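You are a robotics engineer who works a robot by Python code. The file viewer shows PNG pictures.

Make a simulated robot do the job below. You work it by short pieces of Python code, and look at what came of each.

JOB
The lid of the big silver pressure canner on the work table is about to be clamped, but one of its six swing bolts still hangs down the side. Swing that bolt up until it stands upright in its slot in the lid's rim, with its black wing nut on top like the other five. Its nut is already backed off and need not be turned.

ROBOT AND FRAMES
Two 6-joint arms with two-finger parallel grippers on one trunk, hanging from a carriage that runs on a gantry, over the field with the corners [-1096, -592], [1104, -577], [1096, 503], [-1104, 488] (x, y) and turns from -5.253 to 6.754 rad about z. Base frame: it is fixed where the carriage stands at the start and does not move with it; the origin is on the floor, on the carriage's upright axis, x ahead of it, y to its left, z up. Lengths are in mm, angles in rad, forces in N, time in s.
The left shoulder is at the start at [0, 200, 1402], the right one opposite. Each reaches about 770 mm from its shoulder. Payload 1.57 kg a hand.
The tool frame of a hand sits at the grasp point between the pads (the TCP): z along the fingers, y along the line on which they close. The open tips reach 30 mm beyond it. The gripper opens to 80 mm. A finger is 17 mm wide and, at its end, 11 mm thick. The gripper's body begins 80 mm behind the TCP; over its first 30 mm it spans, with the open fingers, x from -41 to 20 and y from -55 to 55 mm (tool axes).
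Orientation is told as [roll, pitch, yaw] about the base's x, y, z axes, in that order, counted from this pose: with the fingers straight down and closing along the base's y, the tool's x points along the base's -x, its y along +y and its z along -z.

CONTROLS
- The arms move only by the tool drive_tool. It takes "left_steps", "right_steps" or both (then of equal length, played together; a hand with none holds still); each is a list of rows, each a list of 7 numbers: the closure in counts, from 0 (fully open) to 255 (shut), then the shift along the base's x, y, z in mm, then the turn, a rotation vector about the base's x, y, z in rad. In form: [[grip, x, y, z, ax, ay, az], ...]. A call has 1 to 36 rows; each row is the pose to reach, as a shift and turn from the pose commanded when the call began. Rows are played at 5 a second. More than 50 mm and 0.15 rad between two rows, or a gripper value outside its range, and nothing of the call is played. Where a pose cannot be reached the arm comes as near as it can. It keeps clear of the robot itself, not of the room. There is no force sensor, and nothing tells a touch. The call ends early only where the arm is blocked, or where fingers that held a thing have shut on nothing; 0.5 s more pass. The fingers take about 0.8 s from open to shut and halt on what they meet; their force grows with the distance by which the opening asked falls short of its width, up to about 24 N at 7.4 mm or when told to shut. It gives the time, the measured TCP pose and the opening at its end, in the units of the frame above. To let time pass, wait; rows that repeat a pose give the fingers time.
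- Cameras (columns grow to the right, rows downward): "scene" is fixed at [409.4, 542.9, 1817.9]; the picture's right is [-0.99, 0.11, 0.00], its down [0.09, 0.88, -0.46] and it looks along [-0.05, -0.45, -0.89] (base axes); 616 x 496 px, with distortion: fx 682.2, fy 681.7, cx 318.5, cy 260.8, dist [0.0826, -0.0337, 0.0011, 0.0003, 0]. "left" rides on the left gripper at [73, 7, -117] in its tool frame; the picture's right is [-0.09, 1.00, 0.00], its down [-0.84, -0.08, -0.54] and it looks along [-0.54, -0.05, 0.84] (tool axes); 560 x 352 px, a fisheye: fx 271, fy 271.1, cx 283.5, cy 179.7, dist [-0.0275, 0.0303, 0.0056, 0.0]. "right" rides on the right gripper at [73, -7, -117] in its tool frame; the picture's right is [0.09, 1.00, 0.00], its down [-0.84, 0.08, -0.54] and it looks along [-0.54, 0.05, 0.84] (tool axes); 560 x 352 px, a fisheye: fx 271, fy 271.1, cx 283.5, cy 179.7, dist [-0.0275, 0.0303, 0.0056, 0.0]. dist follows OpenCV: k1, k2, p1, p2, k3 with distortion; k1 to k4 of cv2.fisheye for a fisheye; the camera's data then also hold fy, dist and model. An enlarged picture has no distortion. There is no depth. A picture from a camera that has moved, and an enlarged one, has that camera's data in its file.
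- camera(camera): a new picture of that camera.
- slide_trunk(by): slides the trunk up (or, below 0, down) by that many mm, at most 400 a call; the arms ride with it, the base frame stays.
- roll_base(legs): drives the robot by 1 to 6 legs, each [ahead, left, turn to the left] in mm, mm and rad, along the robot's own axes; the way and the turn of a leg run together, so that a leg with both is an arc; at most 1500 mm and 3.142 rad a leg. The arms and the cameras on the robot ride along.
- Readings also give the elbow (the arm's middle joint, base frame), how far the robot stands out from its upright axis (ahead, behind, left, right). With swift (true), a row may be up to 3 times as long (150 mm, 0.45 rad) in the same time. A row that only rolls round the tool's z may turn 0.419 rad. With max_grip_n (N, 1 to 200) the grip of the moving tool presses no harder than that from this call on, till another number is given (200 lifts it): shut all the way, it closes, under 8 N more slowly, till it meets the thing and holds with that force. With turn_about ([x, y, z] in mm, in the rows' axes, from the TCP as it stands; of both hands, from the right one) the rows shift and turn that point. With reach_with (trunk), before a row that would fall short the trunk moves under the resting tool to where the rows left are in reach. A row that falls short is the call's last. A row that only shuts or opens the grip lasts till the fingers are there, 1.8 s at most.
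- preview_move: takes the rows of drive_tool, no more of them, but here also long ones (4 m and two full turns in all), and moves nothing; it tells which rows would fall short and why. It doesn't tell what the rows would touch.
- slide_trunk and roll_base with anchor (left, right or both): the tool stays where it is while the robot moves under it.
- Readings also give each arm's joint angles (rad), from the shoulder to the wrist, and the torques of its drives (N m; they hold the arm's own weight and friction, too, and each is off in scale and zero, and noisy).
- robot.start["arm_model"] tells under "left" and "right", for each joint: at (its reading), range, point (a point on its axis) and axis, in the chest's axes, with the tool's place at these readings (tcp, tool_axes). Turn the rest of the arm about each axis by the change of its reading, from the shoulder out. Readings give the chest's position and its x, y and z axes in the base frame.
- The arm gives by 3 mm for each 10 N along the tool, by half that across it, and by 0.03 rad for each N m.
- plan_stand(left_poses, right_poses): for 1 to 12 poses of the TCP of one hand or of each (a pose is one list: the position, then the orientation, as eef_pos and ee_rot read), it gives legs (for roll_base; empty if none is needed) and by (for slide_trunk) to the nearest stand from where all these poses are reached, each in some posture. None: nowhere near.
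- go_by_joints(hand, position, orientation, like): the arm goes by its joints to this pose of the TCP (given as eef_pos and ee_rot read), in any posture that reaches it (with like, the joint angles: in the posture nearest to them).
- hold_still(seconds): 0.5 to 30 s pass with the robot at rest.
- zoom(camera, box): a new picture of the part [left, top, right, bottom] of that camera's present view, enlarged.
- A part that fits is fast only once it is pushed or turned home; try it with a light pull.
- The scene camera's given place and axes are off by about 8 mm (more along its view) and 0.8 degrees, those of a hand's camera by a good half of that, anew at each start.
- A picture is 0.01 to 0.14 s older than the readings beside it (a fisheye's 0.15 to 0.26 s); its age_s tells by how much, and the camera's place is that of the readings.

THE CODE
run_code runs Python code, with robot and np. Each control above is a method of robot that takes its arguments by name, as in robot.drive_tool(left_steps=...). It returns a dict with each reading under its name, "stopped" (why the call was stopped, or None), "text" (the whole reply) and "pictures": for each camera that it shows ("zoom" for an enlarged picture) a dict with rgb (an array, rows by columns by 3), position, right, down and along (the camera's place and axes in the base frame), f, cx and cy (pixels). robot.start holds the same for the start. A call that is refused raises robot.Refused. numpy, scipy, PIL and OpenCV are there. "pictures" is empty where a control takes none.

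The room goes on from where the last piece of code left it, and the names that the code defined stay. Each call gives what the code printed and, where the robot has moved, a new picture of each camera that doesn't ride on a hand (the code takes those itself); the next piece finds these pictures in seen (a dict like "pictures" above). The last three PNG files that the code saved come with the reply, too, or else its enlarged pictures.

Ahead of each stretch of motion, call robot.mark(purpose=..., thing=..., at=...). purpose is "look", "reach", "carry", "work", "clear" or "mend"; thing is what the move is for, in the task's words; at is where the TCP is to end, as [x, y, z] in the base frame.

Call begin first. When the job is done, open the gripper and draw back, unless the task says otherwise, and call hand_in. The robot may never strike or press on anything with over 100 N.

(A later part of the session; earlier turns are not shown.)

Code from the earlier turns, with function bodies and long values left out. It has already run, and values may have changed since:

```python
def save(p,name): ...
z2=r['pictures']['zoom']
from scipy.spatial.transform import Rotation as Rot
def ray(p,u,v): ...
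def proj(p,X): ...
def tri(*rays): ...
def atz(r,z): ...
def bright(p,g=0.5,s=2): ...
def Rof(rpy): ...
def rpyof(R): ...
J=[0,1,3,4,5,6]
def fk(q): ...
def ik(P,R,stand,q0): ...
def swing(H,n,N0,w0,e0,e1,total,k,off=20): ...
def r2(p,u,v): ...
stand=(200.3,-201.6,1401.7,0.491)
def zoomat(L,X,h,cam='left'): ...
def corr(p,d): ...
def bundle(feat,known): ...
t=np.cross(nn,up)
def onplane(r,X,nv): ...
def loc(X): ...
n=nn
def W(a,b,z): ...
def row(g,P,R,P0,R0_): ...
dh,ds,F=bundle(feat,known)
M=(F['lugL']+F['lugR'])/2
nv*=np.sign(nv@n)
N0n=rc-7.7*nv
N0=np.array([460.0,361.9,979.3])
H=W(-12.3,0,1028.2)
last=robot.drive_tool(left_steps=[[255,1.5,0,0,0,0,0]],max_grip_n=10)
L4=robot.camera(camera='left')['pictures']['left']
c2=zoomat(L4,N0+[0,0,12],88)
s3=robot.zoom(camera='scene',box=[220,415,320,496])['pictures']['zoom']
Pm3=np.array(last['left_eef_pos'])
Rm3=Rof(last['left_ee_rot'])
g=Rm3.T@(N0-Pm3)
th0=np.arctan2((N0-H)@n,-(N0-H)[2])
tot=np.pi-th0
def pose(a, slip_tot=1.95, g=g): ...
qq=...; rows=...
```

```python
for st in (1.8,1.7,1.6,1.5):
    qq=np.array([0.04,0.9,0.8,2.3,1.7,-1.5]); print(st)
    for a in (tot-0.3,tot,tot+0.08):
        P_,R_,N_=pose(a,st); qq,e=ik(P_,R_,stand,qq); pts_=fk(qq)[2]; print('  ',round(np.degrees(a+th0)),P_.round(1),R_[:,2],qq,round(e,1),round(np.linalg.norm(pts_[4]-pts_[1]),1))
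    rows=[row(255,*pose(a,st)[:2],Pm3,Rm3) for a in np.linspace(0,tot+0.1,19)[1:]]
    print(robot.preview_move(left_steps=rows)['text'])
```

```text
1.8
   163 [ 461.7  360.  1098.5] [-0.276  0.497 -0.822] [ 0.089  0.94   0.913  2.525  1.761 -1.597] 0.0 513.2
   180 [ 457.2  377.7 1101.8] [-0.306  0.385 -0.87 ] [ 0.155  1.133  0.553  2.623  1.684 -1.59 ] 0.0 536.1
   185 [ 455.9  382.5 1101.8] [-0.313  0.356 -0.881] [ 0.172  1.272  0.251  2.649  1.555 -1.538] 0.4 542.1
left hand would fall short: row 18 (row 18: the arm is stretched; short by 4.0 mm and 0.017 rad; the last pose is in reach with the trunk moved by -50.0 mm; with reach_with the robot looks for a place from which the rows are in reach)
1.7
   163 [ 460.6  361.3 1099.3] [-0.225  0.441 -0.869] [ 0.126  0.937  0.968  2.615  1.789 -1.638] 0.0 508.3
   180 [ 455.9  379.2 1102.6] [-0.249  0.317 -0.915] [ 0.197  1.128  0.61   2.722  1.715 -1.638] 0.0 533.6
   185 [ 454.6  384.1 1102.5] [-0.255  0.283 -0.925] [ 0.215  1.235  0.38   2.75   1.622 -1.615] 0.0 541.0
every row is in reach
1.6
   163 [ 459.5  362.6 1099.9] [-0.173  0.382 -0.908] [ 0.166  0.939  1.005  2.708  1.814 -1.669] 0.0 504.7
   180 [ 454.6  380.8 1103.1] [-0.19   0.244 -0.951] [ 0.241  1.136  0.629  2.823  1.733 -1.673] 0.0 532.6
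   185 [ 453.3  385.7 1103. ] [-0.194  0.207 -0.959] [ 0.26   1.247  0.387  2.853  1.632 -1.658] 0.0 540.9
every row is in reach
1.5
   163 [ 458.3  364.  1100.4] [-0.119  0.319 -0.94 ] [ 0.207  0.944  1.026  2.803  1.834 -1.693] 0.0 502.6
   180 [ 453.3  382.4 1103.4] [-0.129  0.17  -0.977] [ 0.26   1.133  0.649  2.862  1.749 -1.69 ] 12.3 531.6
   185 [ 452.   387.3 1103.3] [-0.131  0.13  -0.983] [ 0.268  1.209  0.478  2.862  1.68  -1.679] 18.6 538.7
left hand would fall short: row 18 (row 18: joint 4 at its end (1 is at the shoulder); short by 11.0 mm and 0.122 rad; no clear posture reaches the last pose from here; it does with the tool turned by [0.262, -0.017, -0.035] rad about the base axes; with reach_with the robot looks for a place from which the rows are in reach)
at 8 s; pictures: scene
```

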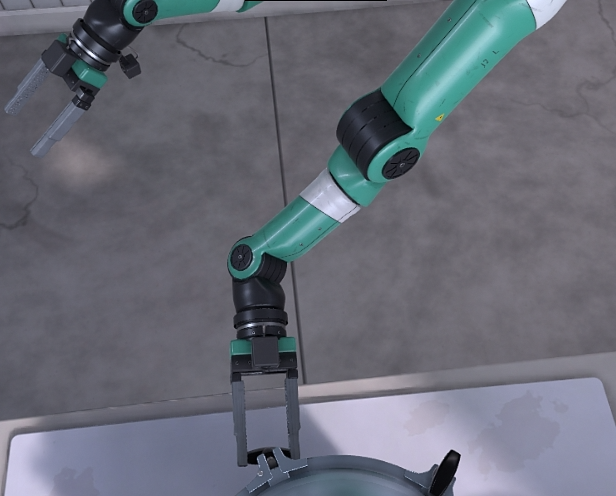

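```python
ST=1.7; a1_=np.radians(142)-th0
rows=[row(255,*pose(a,ST)[:2],Pm3,Rm3) for a in np.linspace(0,a1_,14)[1:]]
robot.mark(purpose='work',thing='hanging swing bolt',at=pose(tot,ST)[0].round().tolist())
last=robot.drive_tool(left_steps=rows); print(last['text']); print(pose(a1_,ST)[0],rpyof(pose(a1_,ST)[1]))
L5=robot.camera(camera='left')['pictures']['left']
c3=zoomat(L5,(pose(a1_,ST)[2]+H)/2,95); bright(c3,0.6).save('z1.png')
s4=robot.zoom(camera='scene',box=[210,405,320,496])['pictures']['zoom']; bright(s4,0.6).save('z2.png')
```

```text
clock: 11.2
left_eef_pos: [465.9, 343.1, 1087.7]
left_ee_rot: [-0.275, -0.603, 2.338]
left_finger_gap: 51.0
left_joint angles: [0.045, 0.773, 0.0, 1.185, 2.496, 1.744, -1.613]
left_joint torques: [3.59, 10.22, 0.55, 4.43, -1.82, 0.57, 0.02]
left_elbow: [309.1, 92.0, 1210.0]
right_eef_pos: [753.1, -133.0, 1041.3]
right_ee_rot: [-0.001, -1.001, 0.493]
right_finger_gap: 80.0
right_joint angles: [0.0, 0.216, 0.0, 1.705, 0.0, -0.922, 0.0]
right_joint torques: [-0.11, 7.46, -0.02, 6.12, 0.03, 1.08, 0.06]
right_elbow: [383.2, -332.8, 1113.1]
left joints allow a turn about the tool's z of: [1.396, -4.538]
trunk travel left (down, up): [-562.0, 74.0]
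robot x, y, heading: [200.1, -201.3, 0.491]
stands out: [550.0, 94.0, 383.0, 263.0]
chest position: [201.4, -202.6, 1402.2]
chest axes: [[0.8816, 0.4721, 0.0005], [-0.4721, 0.8816, -0.0006], [-0.0007, 0.0002, 1.0]]
[ 465.544  341.715 1088.716] [-0.273 -0.611  2.339]
at 11 s; pictures: scene, z1.png, z2.png
```

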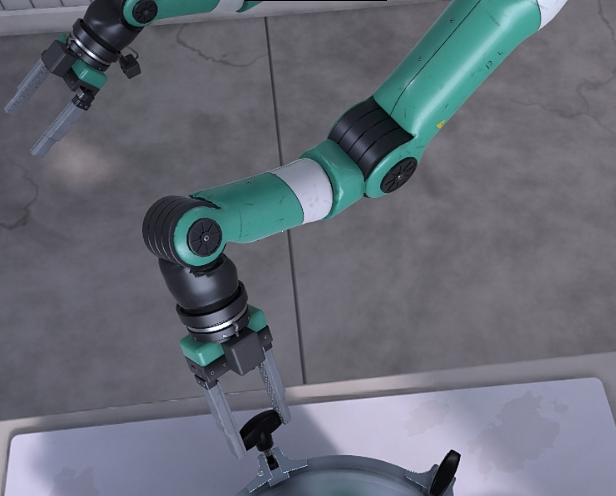

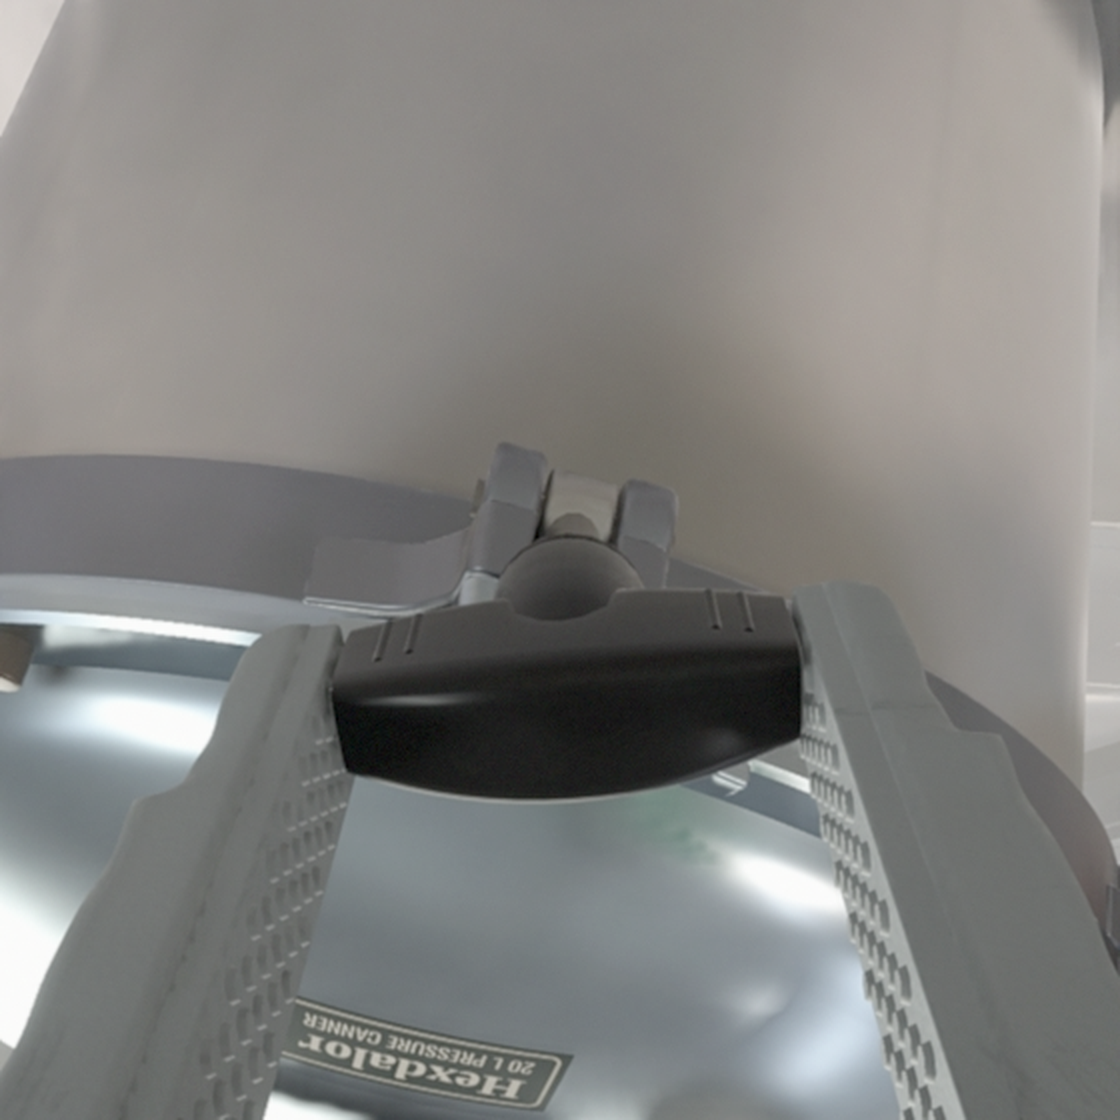

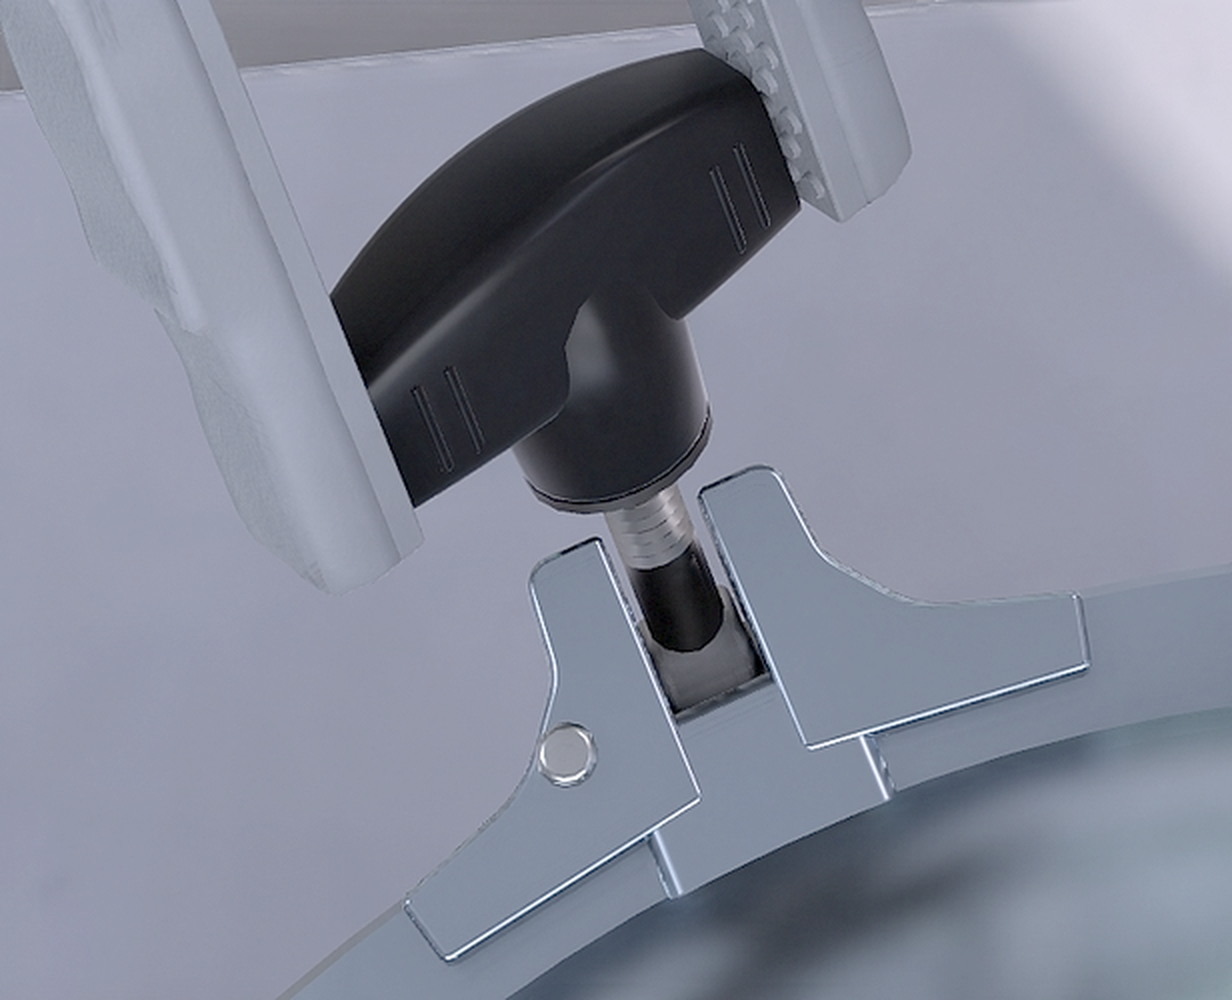

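```python
Pm4=np.array(last['left_eef_pos']);Rm4=Rof(last['left_ee_rot'])
def ribs(a,side):
    out=[]
    for k in ('rib1','rib1b','rib4','rib4b'):
        X=F[k].copy()
        if side<0: X=X-2*((X-N0n)@nv)*nv
        out.append(H+Rot.from_rotvec(t*a).apply(X-H))
    return out
for d in (138,140,142,144):
    a=np.radians(d)-th0
    print(d,[(proj(corr(s4,ds),X)*2+.5).round() for X in ribs(a,-1)],[(proj(corr(c3,dh),X)*2+.5).round() for X in ribs(a,1)])
a2_=np.radians(181.5)-th0
Pa,Ra,_=pose(a1_,ST)
rows=[row(255,*pose(a1_+(a2_-a1_)*s,ST)[:2],Pa,Ra) for s in (0.18,0.4,0.6,0.78,0.91,1.0)]
robot.mark(purpose='work',thing='swing bolt into its slot',at=pose(a2_,ST)[0].round().tolist())
last=robot.drive_tool(left_steps=rows); print(last['text']); print(pose(a2_,ST)[0],rpyof(pose(a2_,ST)[1]))
L6=robot.camera(camera='left')['pictures']['left']
c4=zoomat(L6,(pose(a2_,ST)[2]+H)/2,95); bright(c4,0.6).save('z1.png')
s5=robot.zoom(camera='scene',box=[210,405,320,496])['pictures']['zoom']; bright(s5,0.6).save('z2.png')
for d in (176,178,180,182,184):
    a=np.radians(d)-th0
    print(d,[(proj(corr(s5,ds),X)*2+.5).round() for X in ribs(a,-1)],[(proj(corr(c4,dh),X)*2+.5).round() for X in ribs(a,1)])
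```

```text
138 [array([359., 394.]), array([321., 298.]), array([680., 166.]), array([644.,  73.])] [array([418., 713.]), array([415., 765.]), array([765., 686.]), array([780., 735.])]
140 [array([363., 404.]), array([326., 310.]), array([683., 171.]), array([647.,  80.])] [array([415., 724.]), array([412., 779.]), array([760., 699.]), array([774., 752.])]
142 [array([367., 414.]), array([330., 321.]), array([686., 177.]), array([651.,  87.])] [array([412., 735.]), array([408., 793.]), array([755., 712.]), array([767., 767.])]
144 [array([371., 425.]), array([335., 334.]), array([689., 183.]), array([655.,  95.])] [array([410., 745.]), array([405., 805.]), array([750., 724.]), array([761., 783.])]
clock: 13.0
left_eef_pos: [456.9, 380.7, 1102.6]
left_ee_rot: [0.0, -0.4, 2.25]
left_finger_gap: 50.4
left_joint angles: [0.206, 1.157, 0.0, 0.55, 2.738, 1.689, -1.639]
left_joint torques: [5.26, 14.21, 0.38, 4.16, -1.97, -0.25, -0.12]
left_elbow: [328.0, 159.8, 1312.3]
right_eef_pos: [752.9, -135.1, 1041.6]
right_ee_rot: [-0.001, -0.999, 0.495]
right_finger_gap: 80.0
right_joint angles: [0.0, 0.216, 0.0, 1.705, 0.0, -0.922, 0.0]
right_joint torques: [0.07, 7.73, 0.12, 5.98, 0.03, 1.15, 0.06]
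right_elbow: [381.0, -334.0, 1113.7]
left joints allow a turn about the tool's z of: [1.222, -4.538]
trunk travel left (down, up): [-562.0, 74.0]
robot x, y, heading: [200.0, -201.4, 0.491]
stands out: [561.0, 94.0, 418.0, 263.0]
chest position: [200.0, -203.4, 1402.3]
chest axes: [[0.8815, 0.4721, 0.0001], [-0.4721, 0.8815, -0.0009], [-0.0005, 0.0008, 1.0]]
[ 455.507  380.797 1102.585] [ 0.001 -0.407  2.256]
176 [array([462., 651.]), array([444., 607.]), array([769., 353.]), array([756., 310.])] [array([434., 774.]), array([440., 851.]), array([771., 740.]), array([787., 815.])]
178 [array([468., 668.]), array([452., 627.]), array([776., 367.]), array([764., 328.])] [array([432., 780.]), array([437., 859.]), array([766., 749.]), array([780., 827.])]
180 [array([475., 685.]), array([461., 648.]), array([782., 382.]), array([772., 347.])] [array([429., 786.]), array([434., 865.]), array([761., 758.]), array([773., 837.])]
182 [array([482., 702.]), array([469., 669.]), array([789., 397.]), array([780., 366.])] [array([427., 792.]), array([431., 872.]), array([756., 767.]), array([766., 847.])]
184 [array([489., 719.]), array([478., 690.]), array([796., 413.]), array([789., 385.])] [array([425., 796.]), array([428., 877.]), array([751., 775.]), array([760., 856.])]
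at 13 s; pictures: scene, z1.png, z2.png
```

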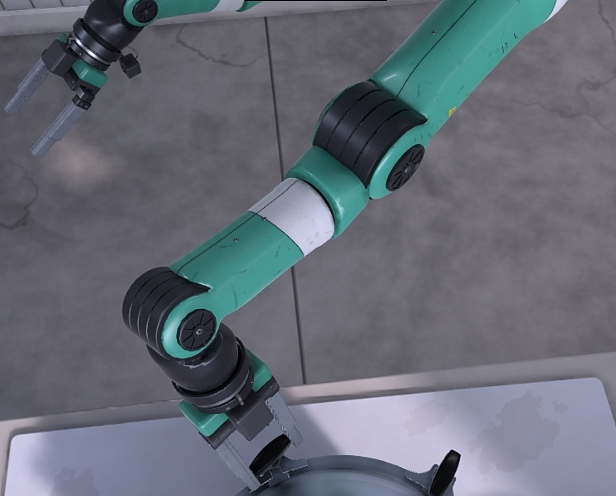

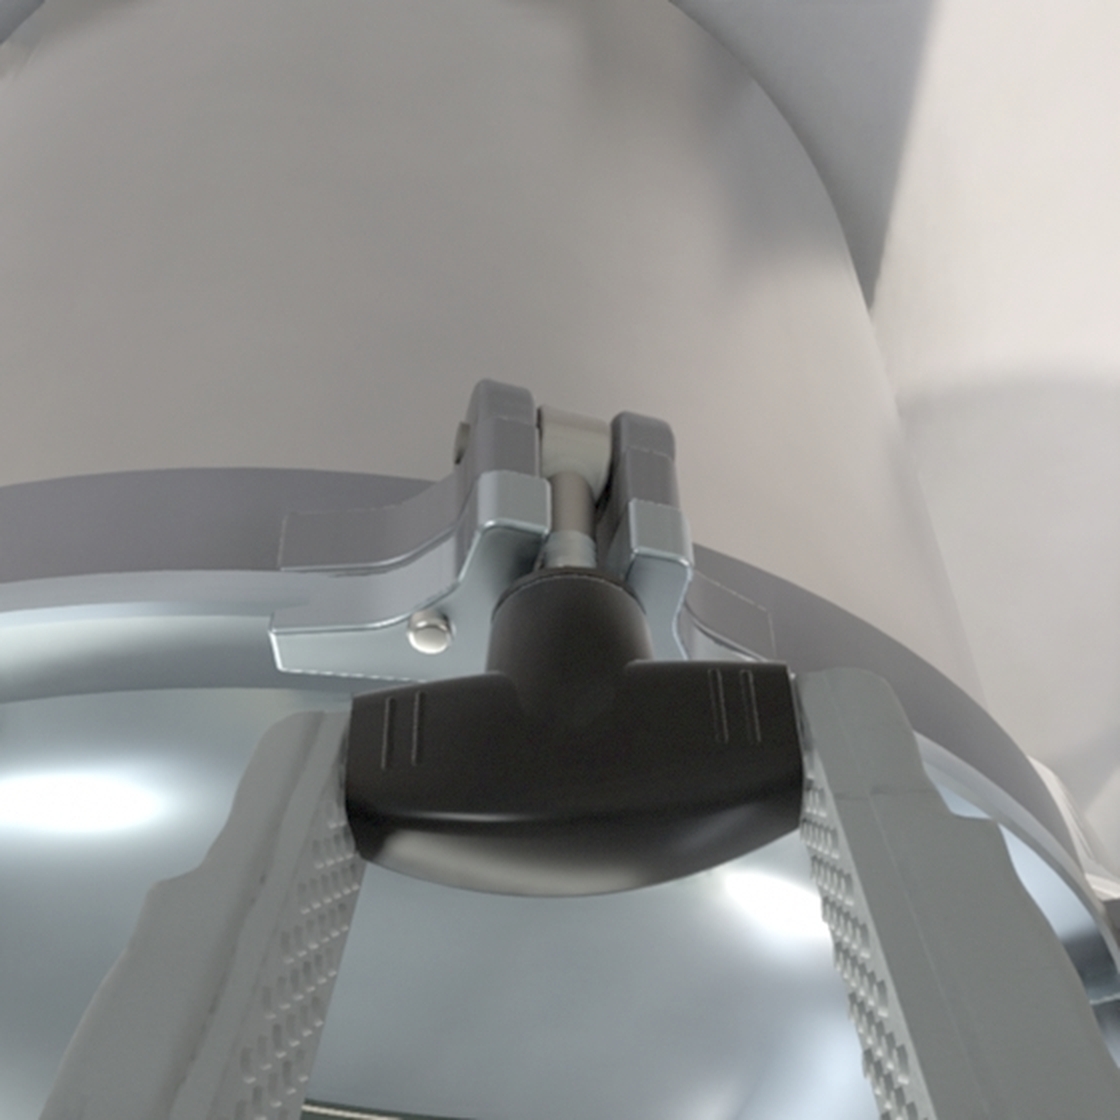

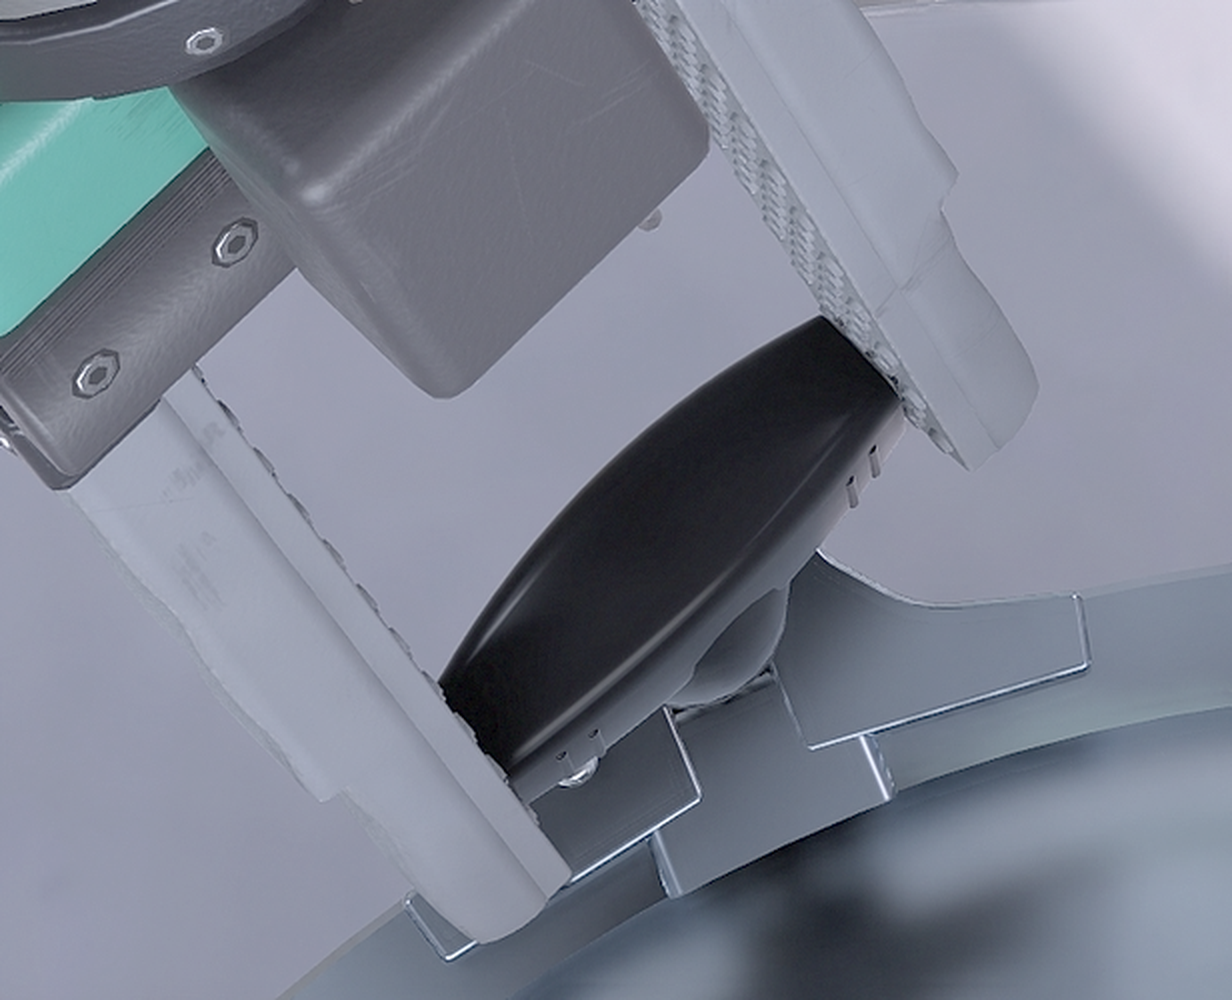

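```python
for d in (138,140,142,144):
    a=np.radians(d)-th0
    print(d,[(proj(corr(s4,ds),X)*2+.5).round() for X in ribs(a,1)],[(proj(corr(c3,dh),X)*2+.5).round() for X in ribs(a,-1)])
for d in (174,176,178,180,182,184):
    a=np.radians(d)-th0
    print(d,[(proj(corr(s5,ds),X)*2+.5).round() for X in ribs(a,1)],[(proj(corr(c4,dh),X)*2+.5).round() for X in ribs(a,-1)])
print([ (proj(corr(c4,dh),F[k])*2+.5).round() for k in ('lugL','lugR')])
S5=corr(s5,ds)
for z in (1086,1088,1090): print(z,loc((atz(r2(S5,470,735),z)+atz(r2(S5,860,357),z))/2))
print('hub inner edge',loc(atz(r2(S5,737,700),1062)))
# neighbour for comparison
Z2=corr(z2,ds); Cc=M-192.6*n
for z in (1082,1084,1086):
    c=(atz(r2(Z2,836,378),z)+atz(r2(Z2,536,955),z))/2; print(z,c,np.linalg.norm((c-Cc)[:2]))
print([np.linalg.norm((atz(r2(Z2,*q_),1054.5)-Cc)[:2]) for q_ in [(560,537),(815,710)]])
```

```text
138 [array([434., 446.]), array([410., 359.]), array([760., 214.]), array([734., 127.])] [array([400., 598.]), array([392., 622.]), array([763., 566.]), array([778., 592.])]
140 [array([439., 459.]), array([417., 375.]), array([764., 223.]), array([739., 138.])] [array([397., 612.]), array([388., 640.]), array([758., 581.]), array([772., 612.])]
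142 [array([445., 474.]), array([423., 391.]), array([769., 233.]), array([745., 150.])] [array([394., 626.]), array([384., 658.]), array([753., 597.]), array([766., 632.])]
144 [array([451., 488.]), array([430., 408.]), array([774., 243.]), array([751., 162.])] [array([391., 639.]), array([381., 675.]), array([748., 612.]), array([759., 652.])]
174 [array([554., 739.]), array([554., 712.]), array([865., 442.]), array([864., 410.])] [array([414., 677.]), array([415., 736.]), array([779., 633.]), array([799., 695.])]
176 [array([561., 757.]), array([564., 734.]), array([871., 457.]), array([873., 429.])] [array([412., 688.]), array([412., 751.]), array([774., 647.]), array([792., 713.])]
178 [array([568., 775.]), array([573., 756.]), array([878., 473.]), array([882., 449.])] [array([409., 699.]), array([409., 764.]), array([769., 662.]), array([785., 730.])]
180 [array([576., 793.]), array([582., 778.]), array([886., 490.]), array([890., 470.])] [array([407., 709.]), array([406., 777.]), array([764., 675.]), array([778., 747.])]
182 [array([583., 811.]), array([591., 800.]), array([893., 506.]), array([899., 490.])] [array([404., 719.]), array([403., 789.]), array([759., 689.]), array([771., 762.])]
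184 [array([591., 829.]), array([600., 822.]), array([900., 522.]), array([908., 511.])] [array([402., 728.]), array([400., 800.]), array([753., 701.]), array([764., 777.])]
[array([571., 513.]), array([656., 530.])]
1086 [ -10.4    0.1 1086. ]
1088 [ -10.8    0.  1088. ]
1090 [ -11.2    0.  1090. ]
hub inner edge [ -21.6    0.8 1062. ]
1082 [ 272.3   418.95 1082.  ] 182.28863518499597
1084 [ 272.65  419.25 1084.  ] 181.83174943384236
1086 [ 273.1  419.6 1086. ] 181.271012299752
[np.float64(191.84559706248467), np.float64(192.07513328863308)]
at 13 s; pictures: none, as the robot has not moved
```

```python
Pm5=np.array(last['left_eef_pos'])
d=-3.2*n
rows=[[255,*map(float,d),0,0,0]]
print(robot.preview_move(left_steps=rows)['text'])
robot.mark(purpose='work',thing='swing bolt into its slot',at=(Pm5+d).round().tolist())
last=robot.drive_tool(left_steps=rows); print(last['text'])
L7=robot.camera(camera='left')['pictures']['left']
c5=zoomat(L7,(pose(a2_,ST)[2]+H)/2,95); bright(c5,0.6).save('z1.png')
s6=robot.zoom(camera='scene',box=[210,405,320,496])['pictures']['zoom']; bright(s6,0.6).save('z2.png')
```

```text
every row is in reach
clock: 13.4
left_eef_pos: [456.9, 381.1, 1102.5]
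left_ee_rot: [0.006, -0.397, 2.248]
left_finger_gap: 50.5
left_joint angles: [0.209, 1.173, 0.0, 0.513, 2.742, 1.676, -1.635]
left_joint torques: [7.03, 13.41, 0.43, 4.34, -2.46, -1.11, -0.07]
left_elbow: [331.1, 161.5, 1319.1]
right_eef_pos: [753.2, -135.5, 1041.8]
right_ee_rot: [-0.001, -0.999, 0.495]
right_finger_gap: 80.0
right_joint angles: [0.0, 0.216, 0.0, 1.705, 0.0, -0.922, 0.0]
right_joint torques: [0.08, 7.01, -0.07, 5.82, 0.02, 1.2, 0.03]
right_elbow: [380.0, -330.6, 1112.0]
left joints allow a turn about the tool's z of: [1.396, -4.538]
trunk travel left (down, up): [-562.0, 74.0]
robot x, y, heading: [200.1, -201.4, 0.491]
stands out: [562.0, 94.0, 418.0, 264.0]
chest position: [200.2, -203.6, 1402.4]
chest axes: [[0.8816, 0.472, 0.0], [-0.472, 0.8816, -0.0013], [-0.0006, 0.0011, 1.0]]
at 13 s; pictures: scene, z1.png, z2.png
```

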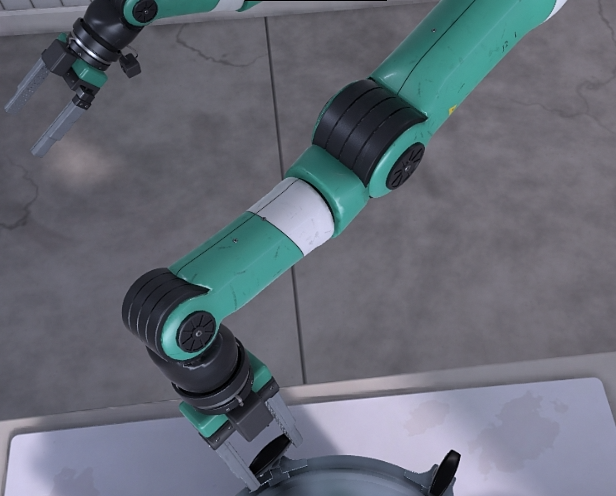

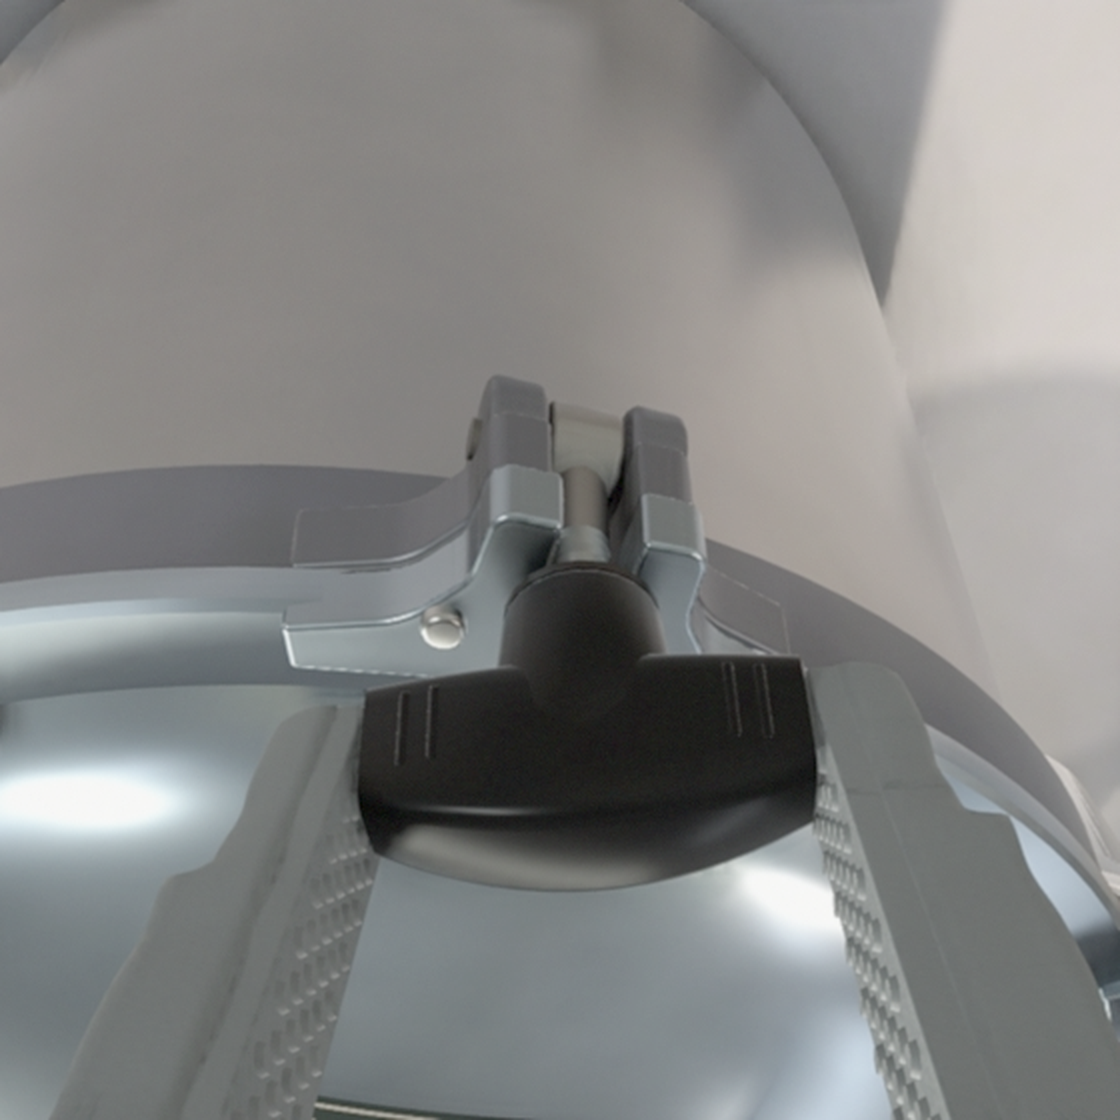

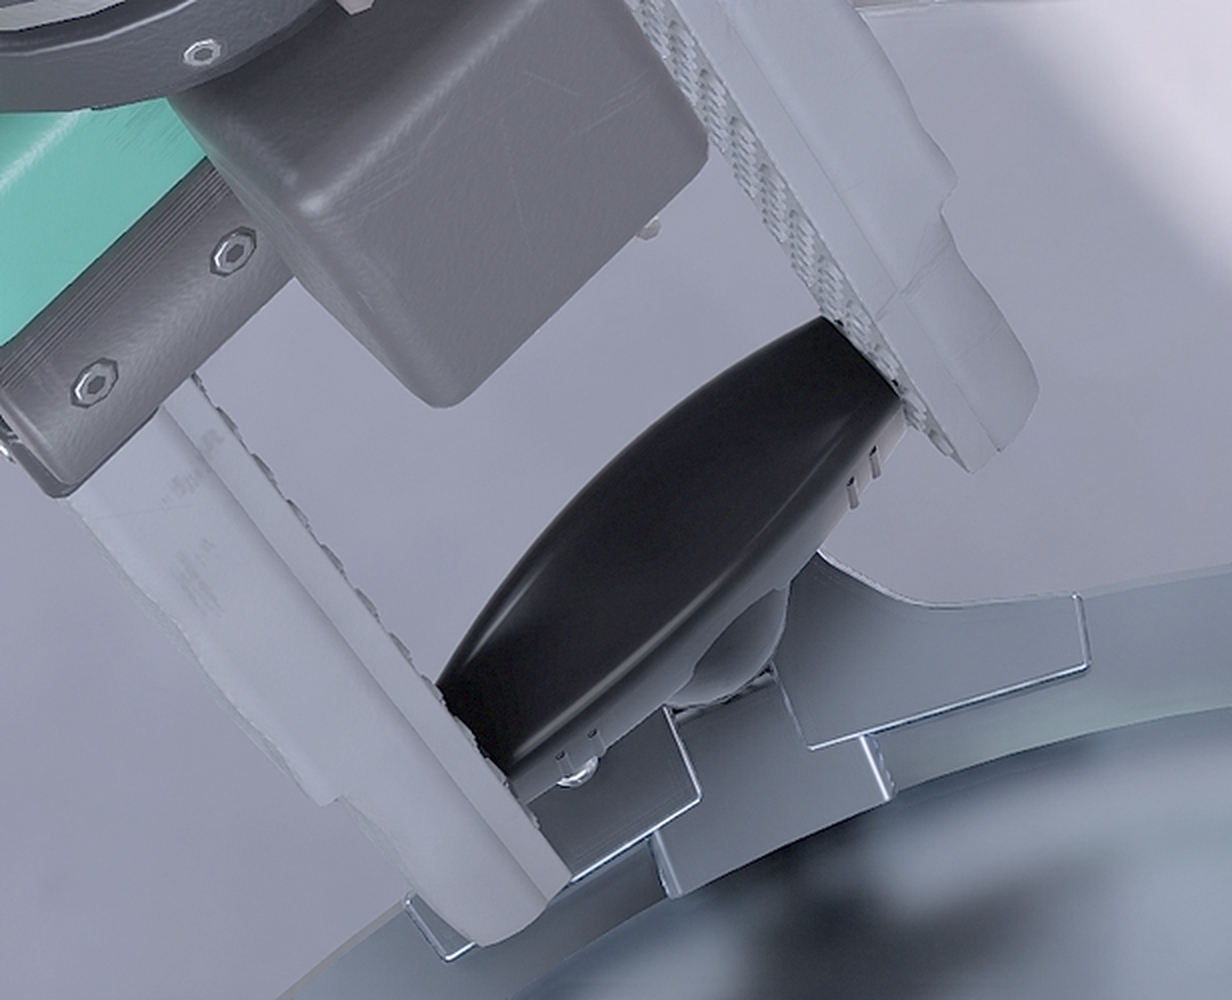

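```python
Pm6=np.array(last['left_eef_pos']);Rm6=Rof(last['left_ee_rot']); zt=Rm6[:,2]
offs=[np.zeros(3),-10*zt,-30*zt,-52*zt+8*n,-68*zt+28*n,-76*zt+52*n,-78*zt+66*n]
rows=[[0,*map(float,o),0,0,0] for o in offs]
pv=robot.preview_move(left_steps=rows)['text']; print(pv)
if 'every row' in pv:
    robot.mark(purpose='clear',thing='wing nut of the swing bolt',at=(Pm6+offs[-1]).round().tolist())
    last=robot.drive_tool(left_steps=rows); print(last['text'])
    L8=robot.camera(camera='left')['pictures']['left']; bright(L8,0.8).save('z3.png')
    c6=zoomat(L8,(pose(a2_,ST)[2]+H)/2,50); bright(c6,0.6).save('z1.png')
    s7=robot.zoom(camera='scene',box=[210,405,320,496])['pictures']['zoom']; bright(s7,0.6).save('z2.png')
```

```text
left hand would fall short: row 6, 7 (row 6: joint 5 at its end (1 is at the shoulder); short by 10.0 mm and 0.0 rad; the last pose is in reach with the trunk moved by 50.0 mm; with reach_with the robot looks for a place from which the rows are in reach)
at 13 s; pictures: scene
```

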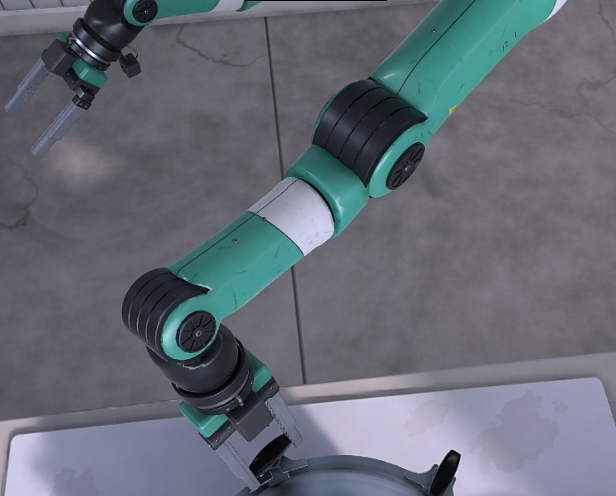

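```python
offs=[np.zeros(3),-10*zt,-30*zt,-50*zt+8*n,-62*zt+28*n,-68*zt+52*n,-70*zt+66*n]
rv=np.array([0.1,-0.22,-0.15])
rows=[[0,*map(float,o),*map(float,rv*s)] for o,s in zip(offs,(0,0,0.05,0.25,0.55,0.85,1))]
pv=robot.preview_move(left_steps=rows)['text']; print(pv)
if 'every row' in pv:
    robot.mark(purpose='clear',thing='wing nut of the swing bolt',at=(Pm6+offs[-1]).round().tolist())
    last=robot.drive_tool(left_steps=rows); print(last['text'])
    L8=robot.camera(camera='left')['pictures']['left']; bright(L8,0.8).save('z3.png')
    c6=zoomat(L8,(pose(a2_,ST)[2]+H)/2,50); bright(c6,0.6).save('z1.png')
    s7=robot.zoom(camera='scene',box=[210,405,320,496])['pictures']['zoom']; bright(s7,0.6).save('z2.png')
```

```text
left hand would fall short: row 6, 7 (row 6: joint 5 at its end (1 is at the shoulder); short by 10.0 mm and 0.035 rad; the last pose is in reach with the trunk moved by 50.0 mm; with reach_with the robot looks for a place from which the rows are in reach)
at 13 s; pictures: scene
```

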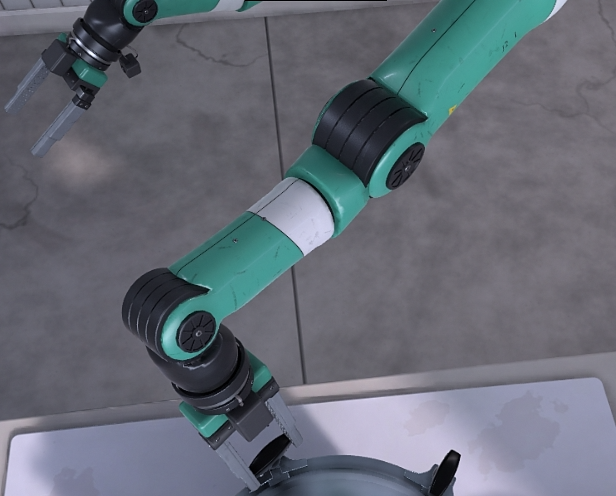

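```python
offs=[np.zeros(3),-10*zt,-28*zt,-44*zt+8*n,-52*zt+30*n,-55*zt+58*n,-56*zt+75*n]
ss=(0,0,0.05,0.25,0.55,0.85,1)
for rv in ([0.25,-0.35,-0.2],[0.35,-0.4,-0.2]):
    rv=np.array(rv); qq=np.array(last['left_joint angles'])[J]
    for o,s in zip(offs,ss):
        R_=Rot.from_rotvec(rv*s).as_matrix()@Rm6; qq,e=ik(Pm6+o+[-2,3,0],R_,stand,qq)
        print(qq,round(e,1),[loc(Pm6+o+R_@[0,y,30]) for y in (-45,45)])
    rows=[[0,*map(float,o),*map(float,rv*s)] for o,s in zip(offs,ss)]
    pv=robot.preview_move(left_steps=rows)['text']; print(pv)
    if 'every row' in pv: break
if 'every row' in pv and np.linalg.norm(rv)*0.3<0.15:
    robot.mark(purpose='clear',thing='wing nut of the swing bolt',at=(Pm6+offs[-1]).round().tolist())
    last=robot.drive_tool(left_steps=rows); print(last['text'])
    L8=robot.camera(camera='left')['pictures']['left']; bright(L8,0.8).save('z3.png')
    c6=zoomat(L8,(pose(a2_,ST)[2]+H)/2,50); bright(c6,0.6).save('z1.png')
    s7=robot.zoom(camera='scene',box=[210,405,320,496])['pictures']['zoom']; bright(s7,0.6).save('z2.png')
```

```text
[ 0.212  1.179  0.503  2.743  1.669 -1.638] 0.0 [array([ -34. ,  -41.7, 1074.6]), array([  -3.1,   42.8, 1075.1])]
[ 0.205  1.178  0.545  2.74   1.709 -1.647] 0.0 [array([ -30.4,  -43.1, 1083.8]), array([   0.5,   41.5, 1084.3])]
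[ 0.192  1.14   0.699  2.735  1.798 -1.682] 0.0 [array([ -23.6,  -46.4, 1101.4]), array([   6.4,   38.5, 1099.9])]
[ 0.169  1.025  1.016  2.728  1.899 -1.743] 0.0 [array([  -8.9,  -51.6, 1120.1]), array([  17.6,   33.9, 1110.9])]
[ 0.124  0.887  1.337  2.727  1.943 -1.778] 0.0 [array([  17.9,  -56.7, 1133.8]), array([  38.7,   28.5, 1113.2])]
[ 0.067  0.764  1.58   2.725  1.933 -1.78 ] 0.0 [array([  49.4,  -60. , 1143.3]), array([  64.2,   22.9, 1111.6])]
[ 0.03   0.706  1.683  2.719  1.916 -1.77 ] 0.0 [array([  68.1,  -61.3, 1147.6]), array([  79.8,   19.9, 1110.6])]
every row is in reach
clock: 15.7
left_eef_pos: [491.1, 298.6, 1153.6]
left_ee_rot: [-0.458, -0.383, 2.233]
left_finger_gap: 79.7
left_joint angles: [0.037, 0.703, 0.0, 1.677, 2.714, 1.908, -1.768]
left_joint torques: [-0.04, 10.12, 0.44, 4.02, -0.31, -0.49, 0.08]
left_elbow: [297.3, 82.8, 1195.0]
right_eef_pos: [753.3, -134.1, 1040.8]
right_ee_rot: [-0.001, -1.0, 0.491]
right_finger_gap: 80.0
right_joint angles: [0.0, 0.216, 0.0, 1.705, 0.0, -0.922, 0.0]
right_joint torques: [0.07, 6.79, -0.02, 6.26, 0.04, 1.21, 0.01]
right_elbow: [380.0, -330.6, 1112.0]
left joints allow a turn about the tool's z of: [1.222, -4.712]
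trunk travel left (down, up): [-562.0, 74.0]
robot x, y, heading: [200.1, -201.3, 0.491]
stands out: [552.0, 94.0, 326.0, 263.0]
chest position: [199.9, -202.8, 1401.9]
chest axes: [[0.8815, 0.4722, 0.0], [-0.4722, 0.8815, 0.0], [0.0, 0.0, 1.0]]
at 16 s; pictures: scene, z3.png, z1.png, z2.png
```

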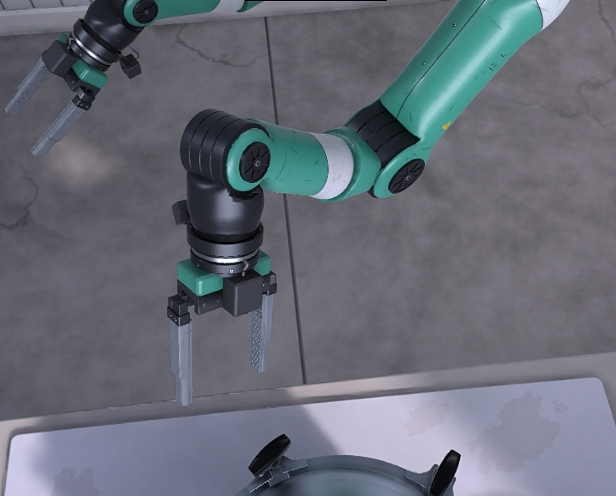

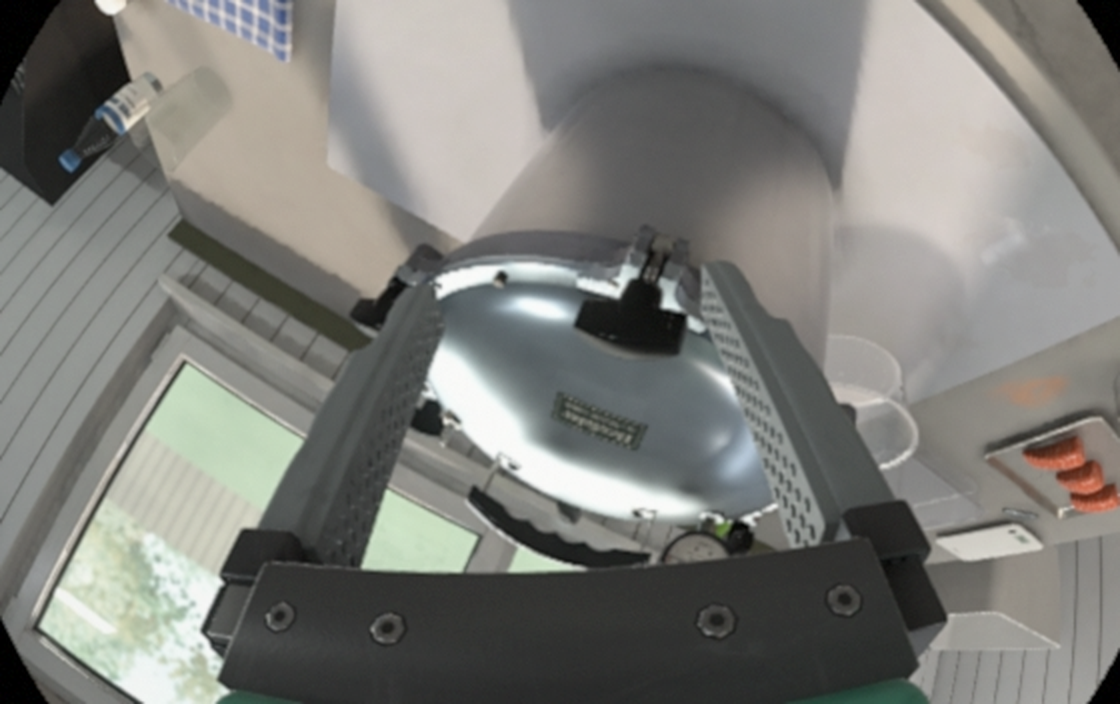

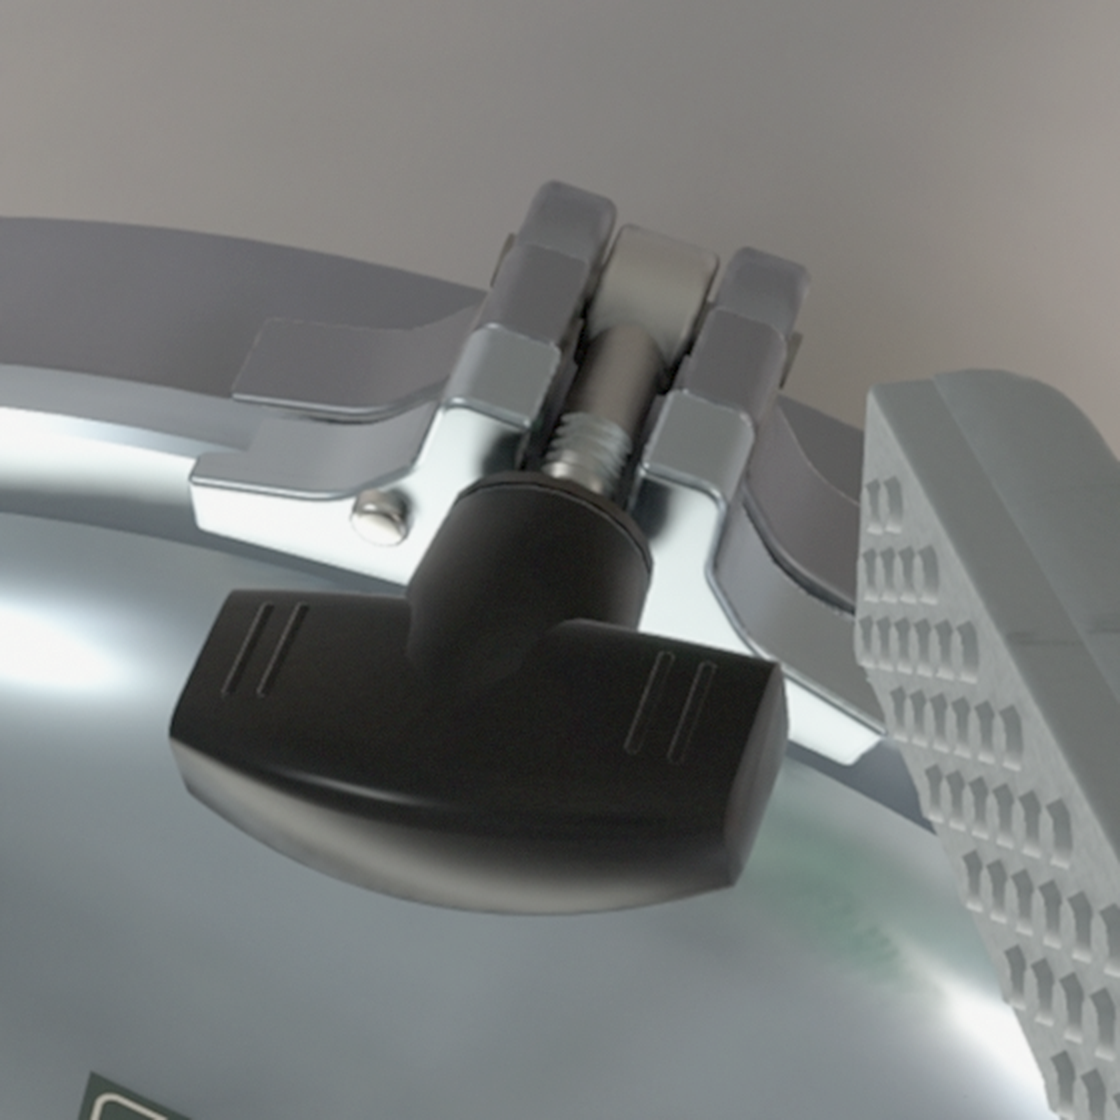

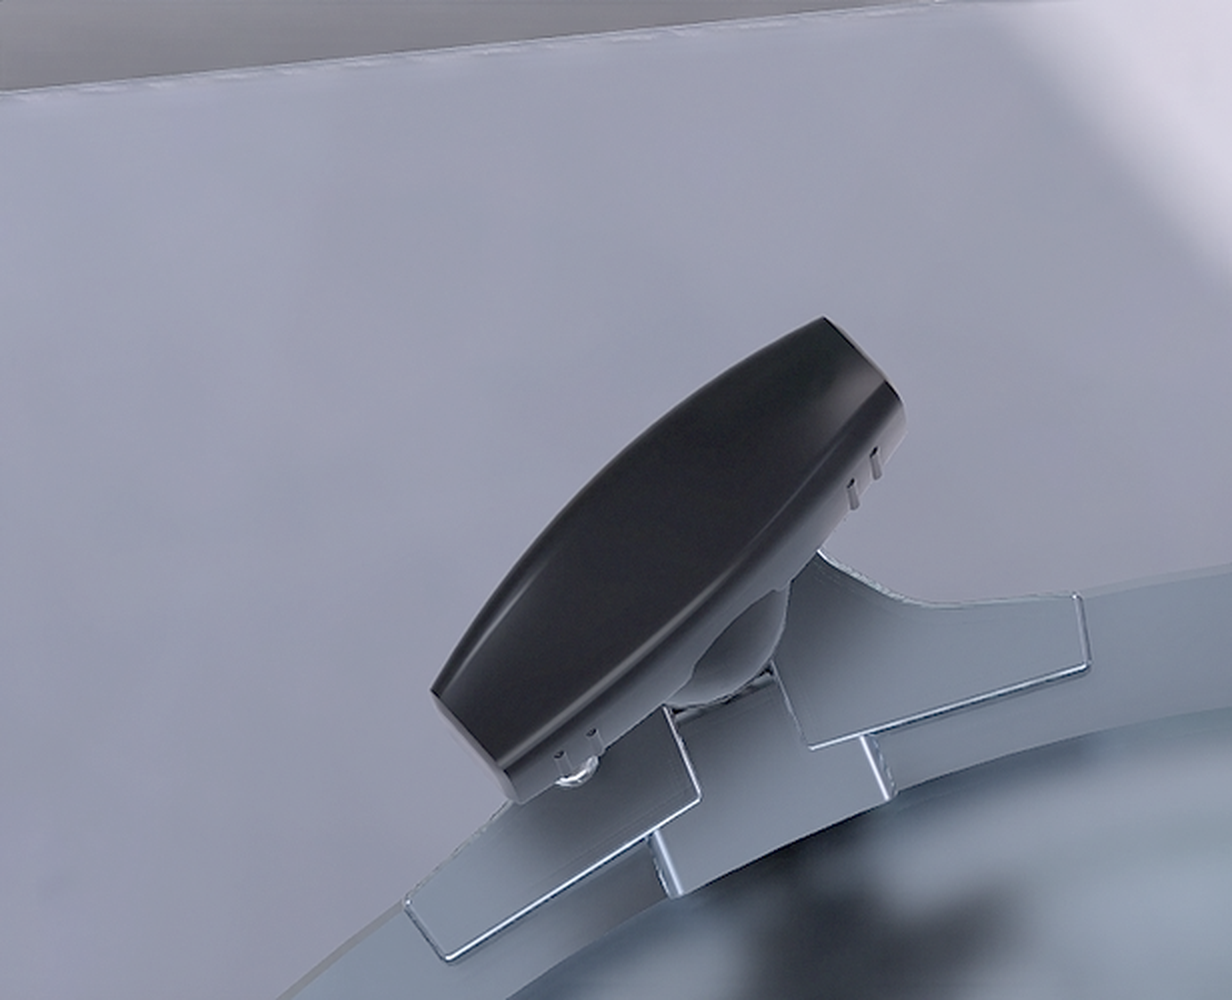

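```python
robot.hold_still(seconds=2)
s8=robot.zoom(camera='scene',box=[210,405,320,496])['pictures']['zoom']; bright(s8,0.6,1).save('z2.png')
for s in (s7,s8):
    m=s['rgb'][140:410,200:470].max(2)<45; yy,xx=np.nonzero(m); print(m.sum(),xx.mean(),yy.mean())
```

```text
24941 134.45150555310533 142.54432460607032
24940 134.49715316760225 142.4878909382518
at 18 s; pictures: scene, z2.png
```

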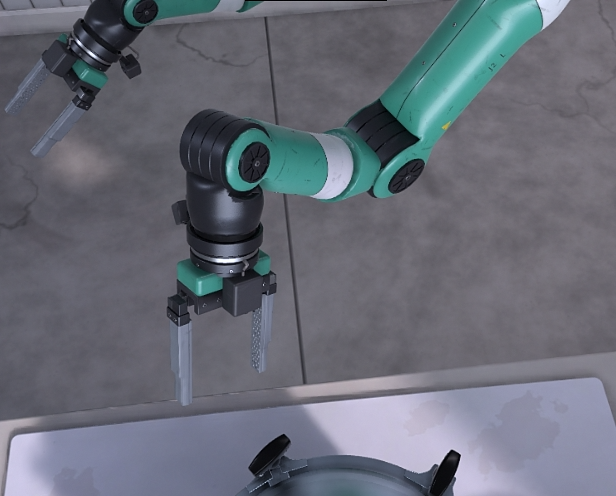

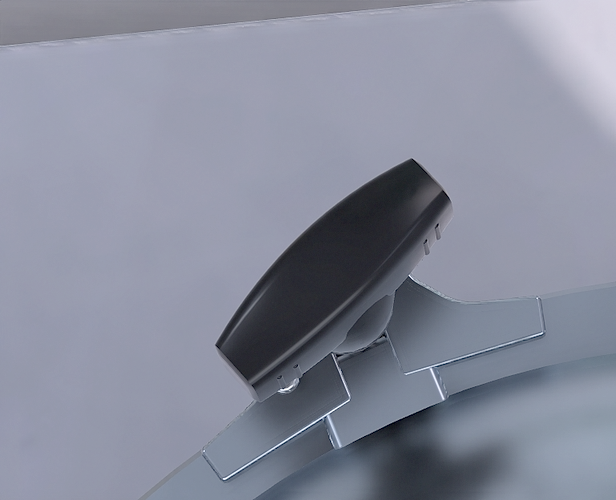

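Request:
hand_in()

```text
Handed in.
```

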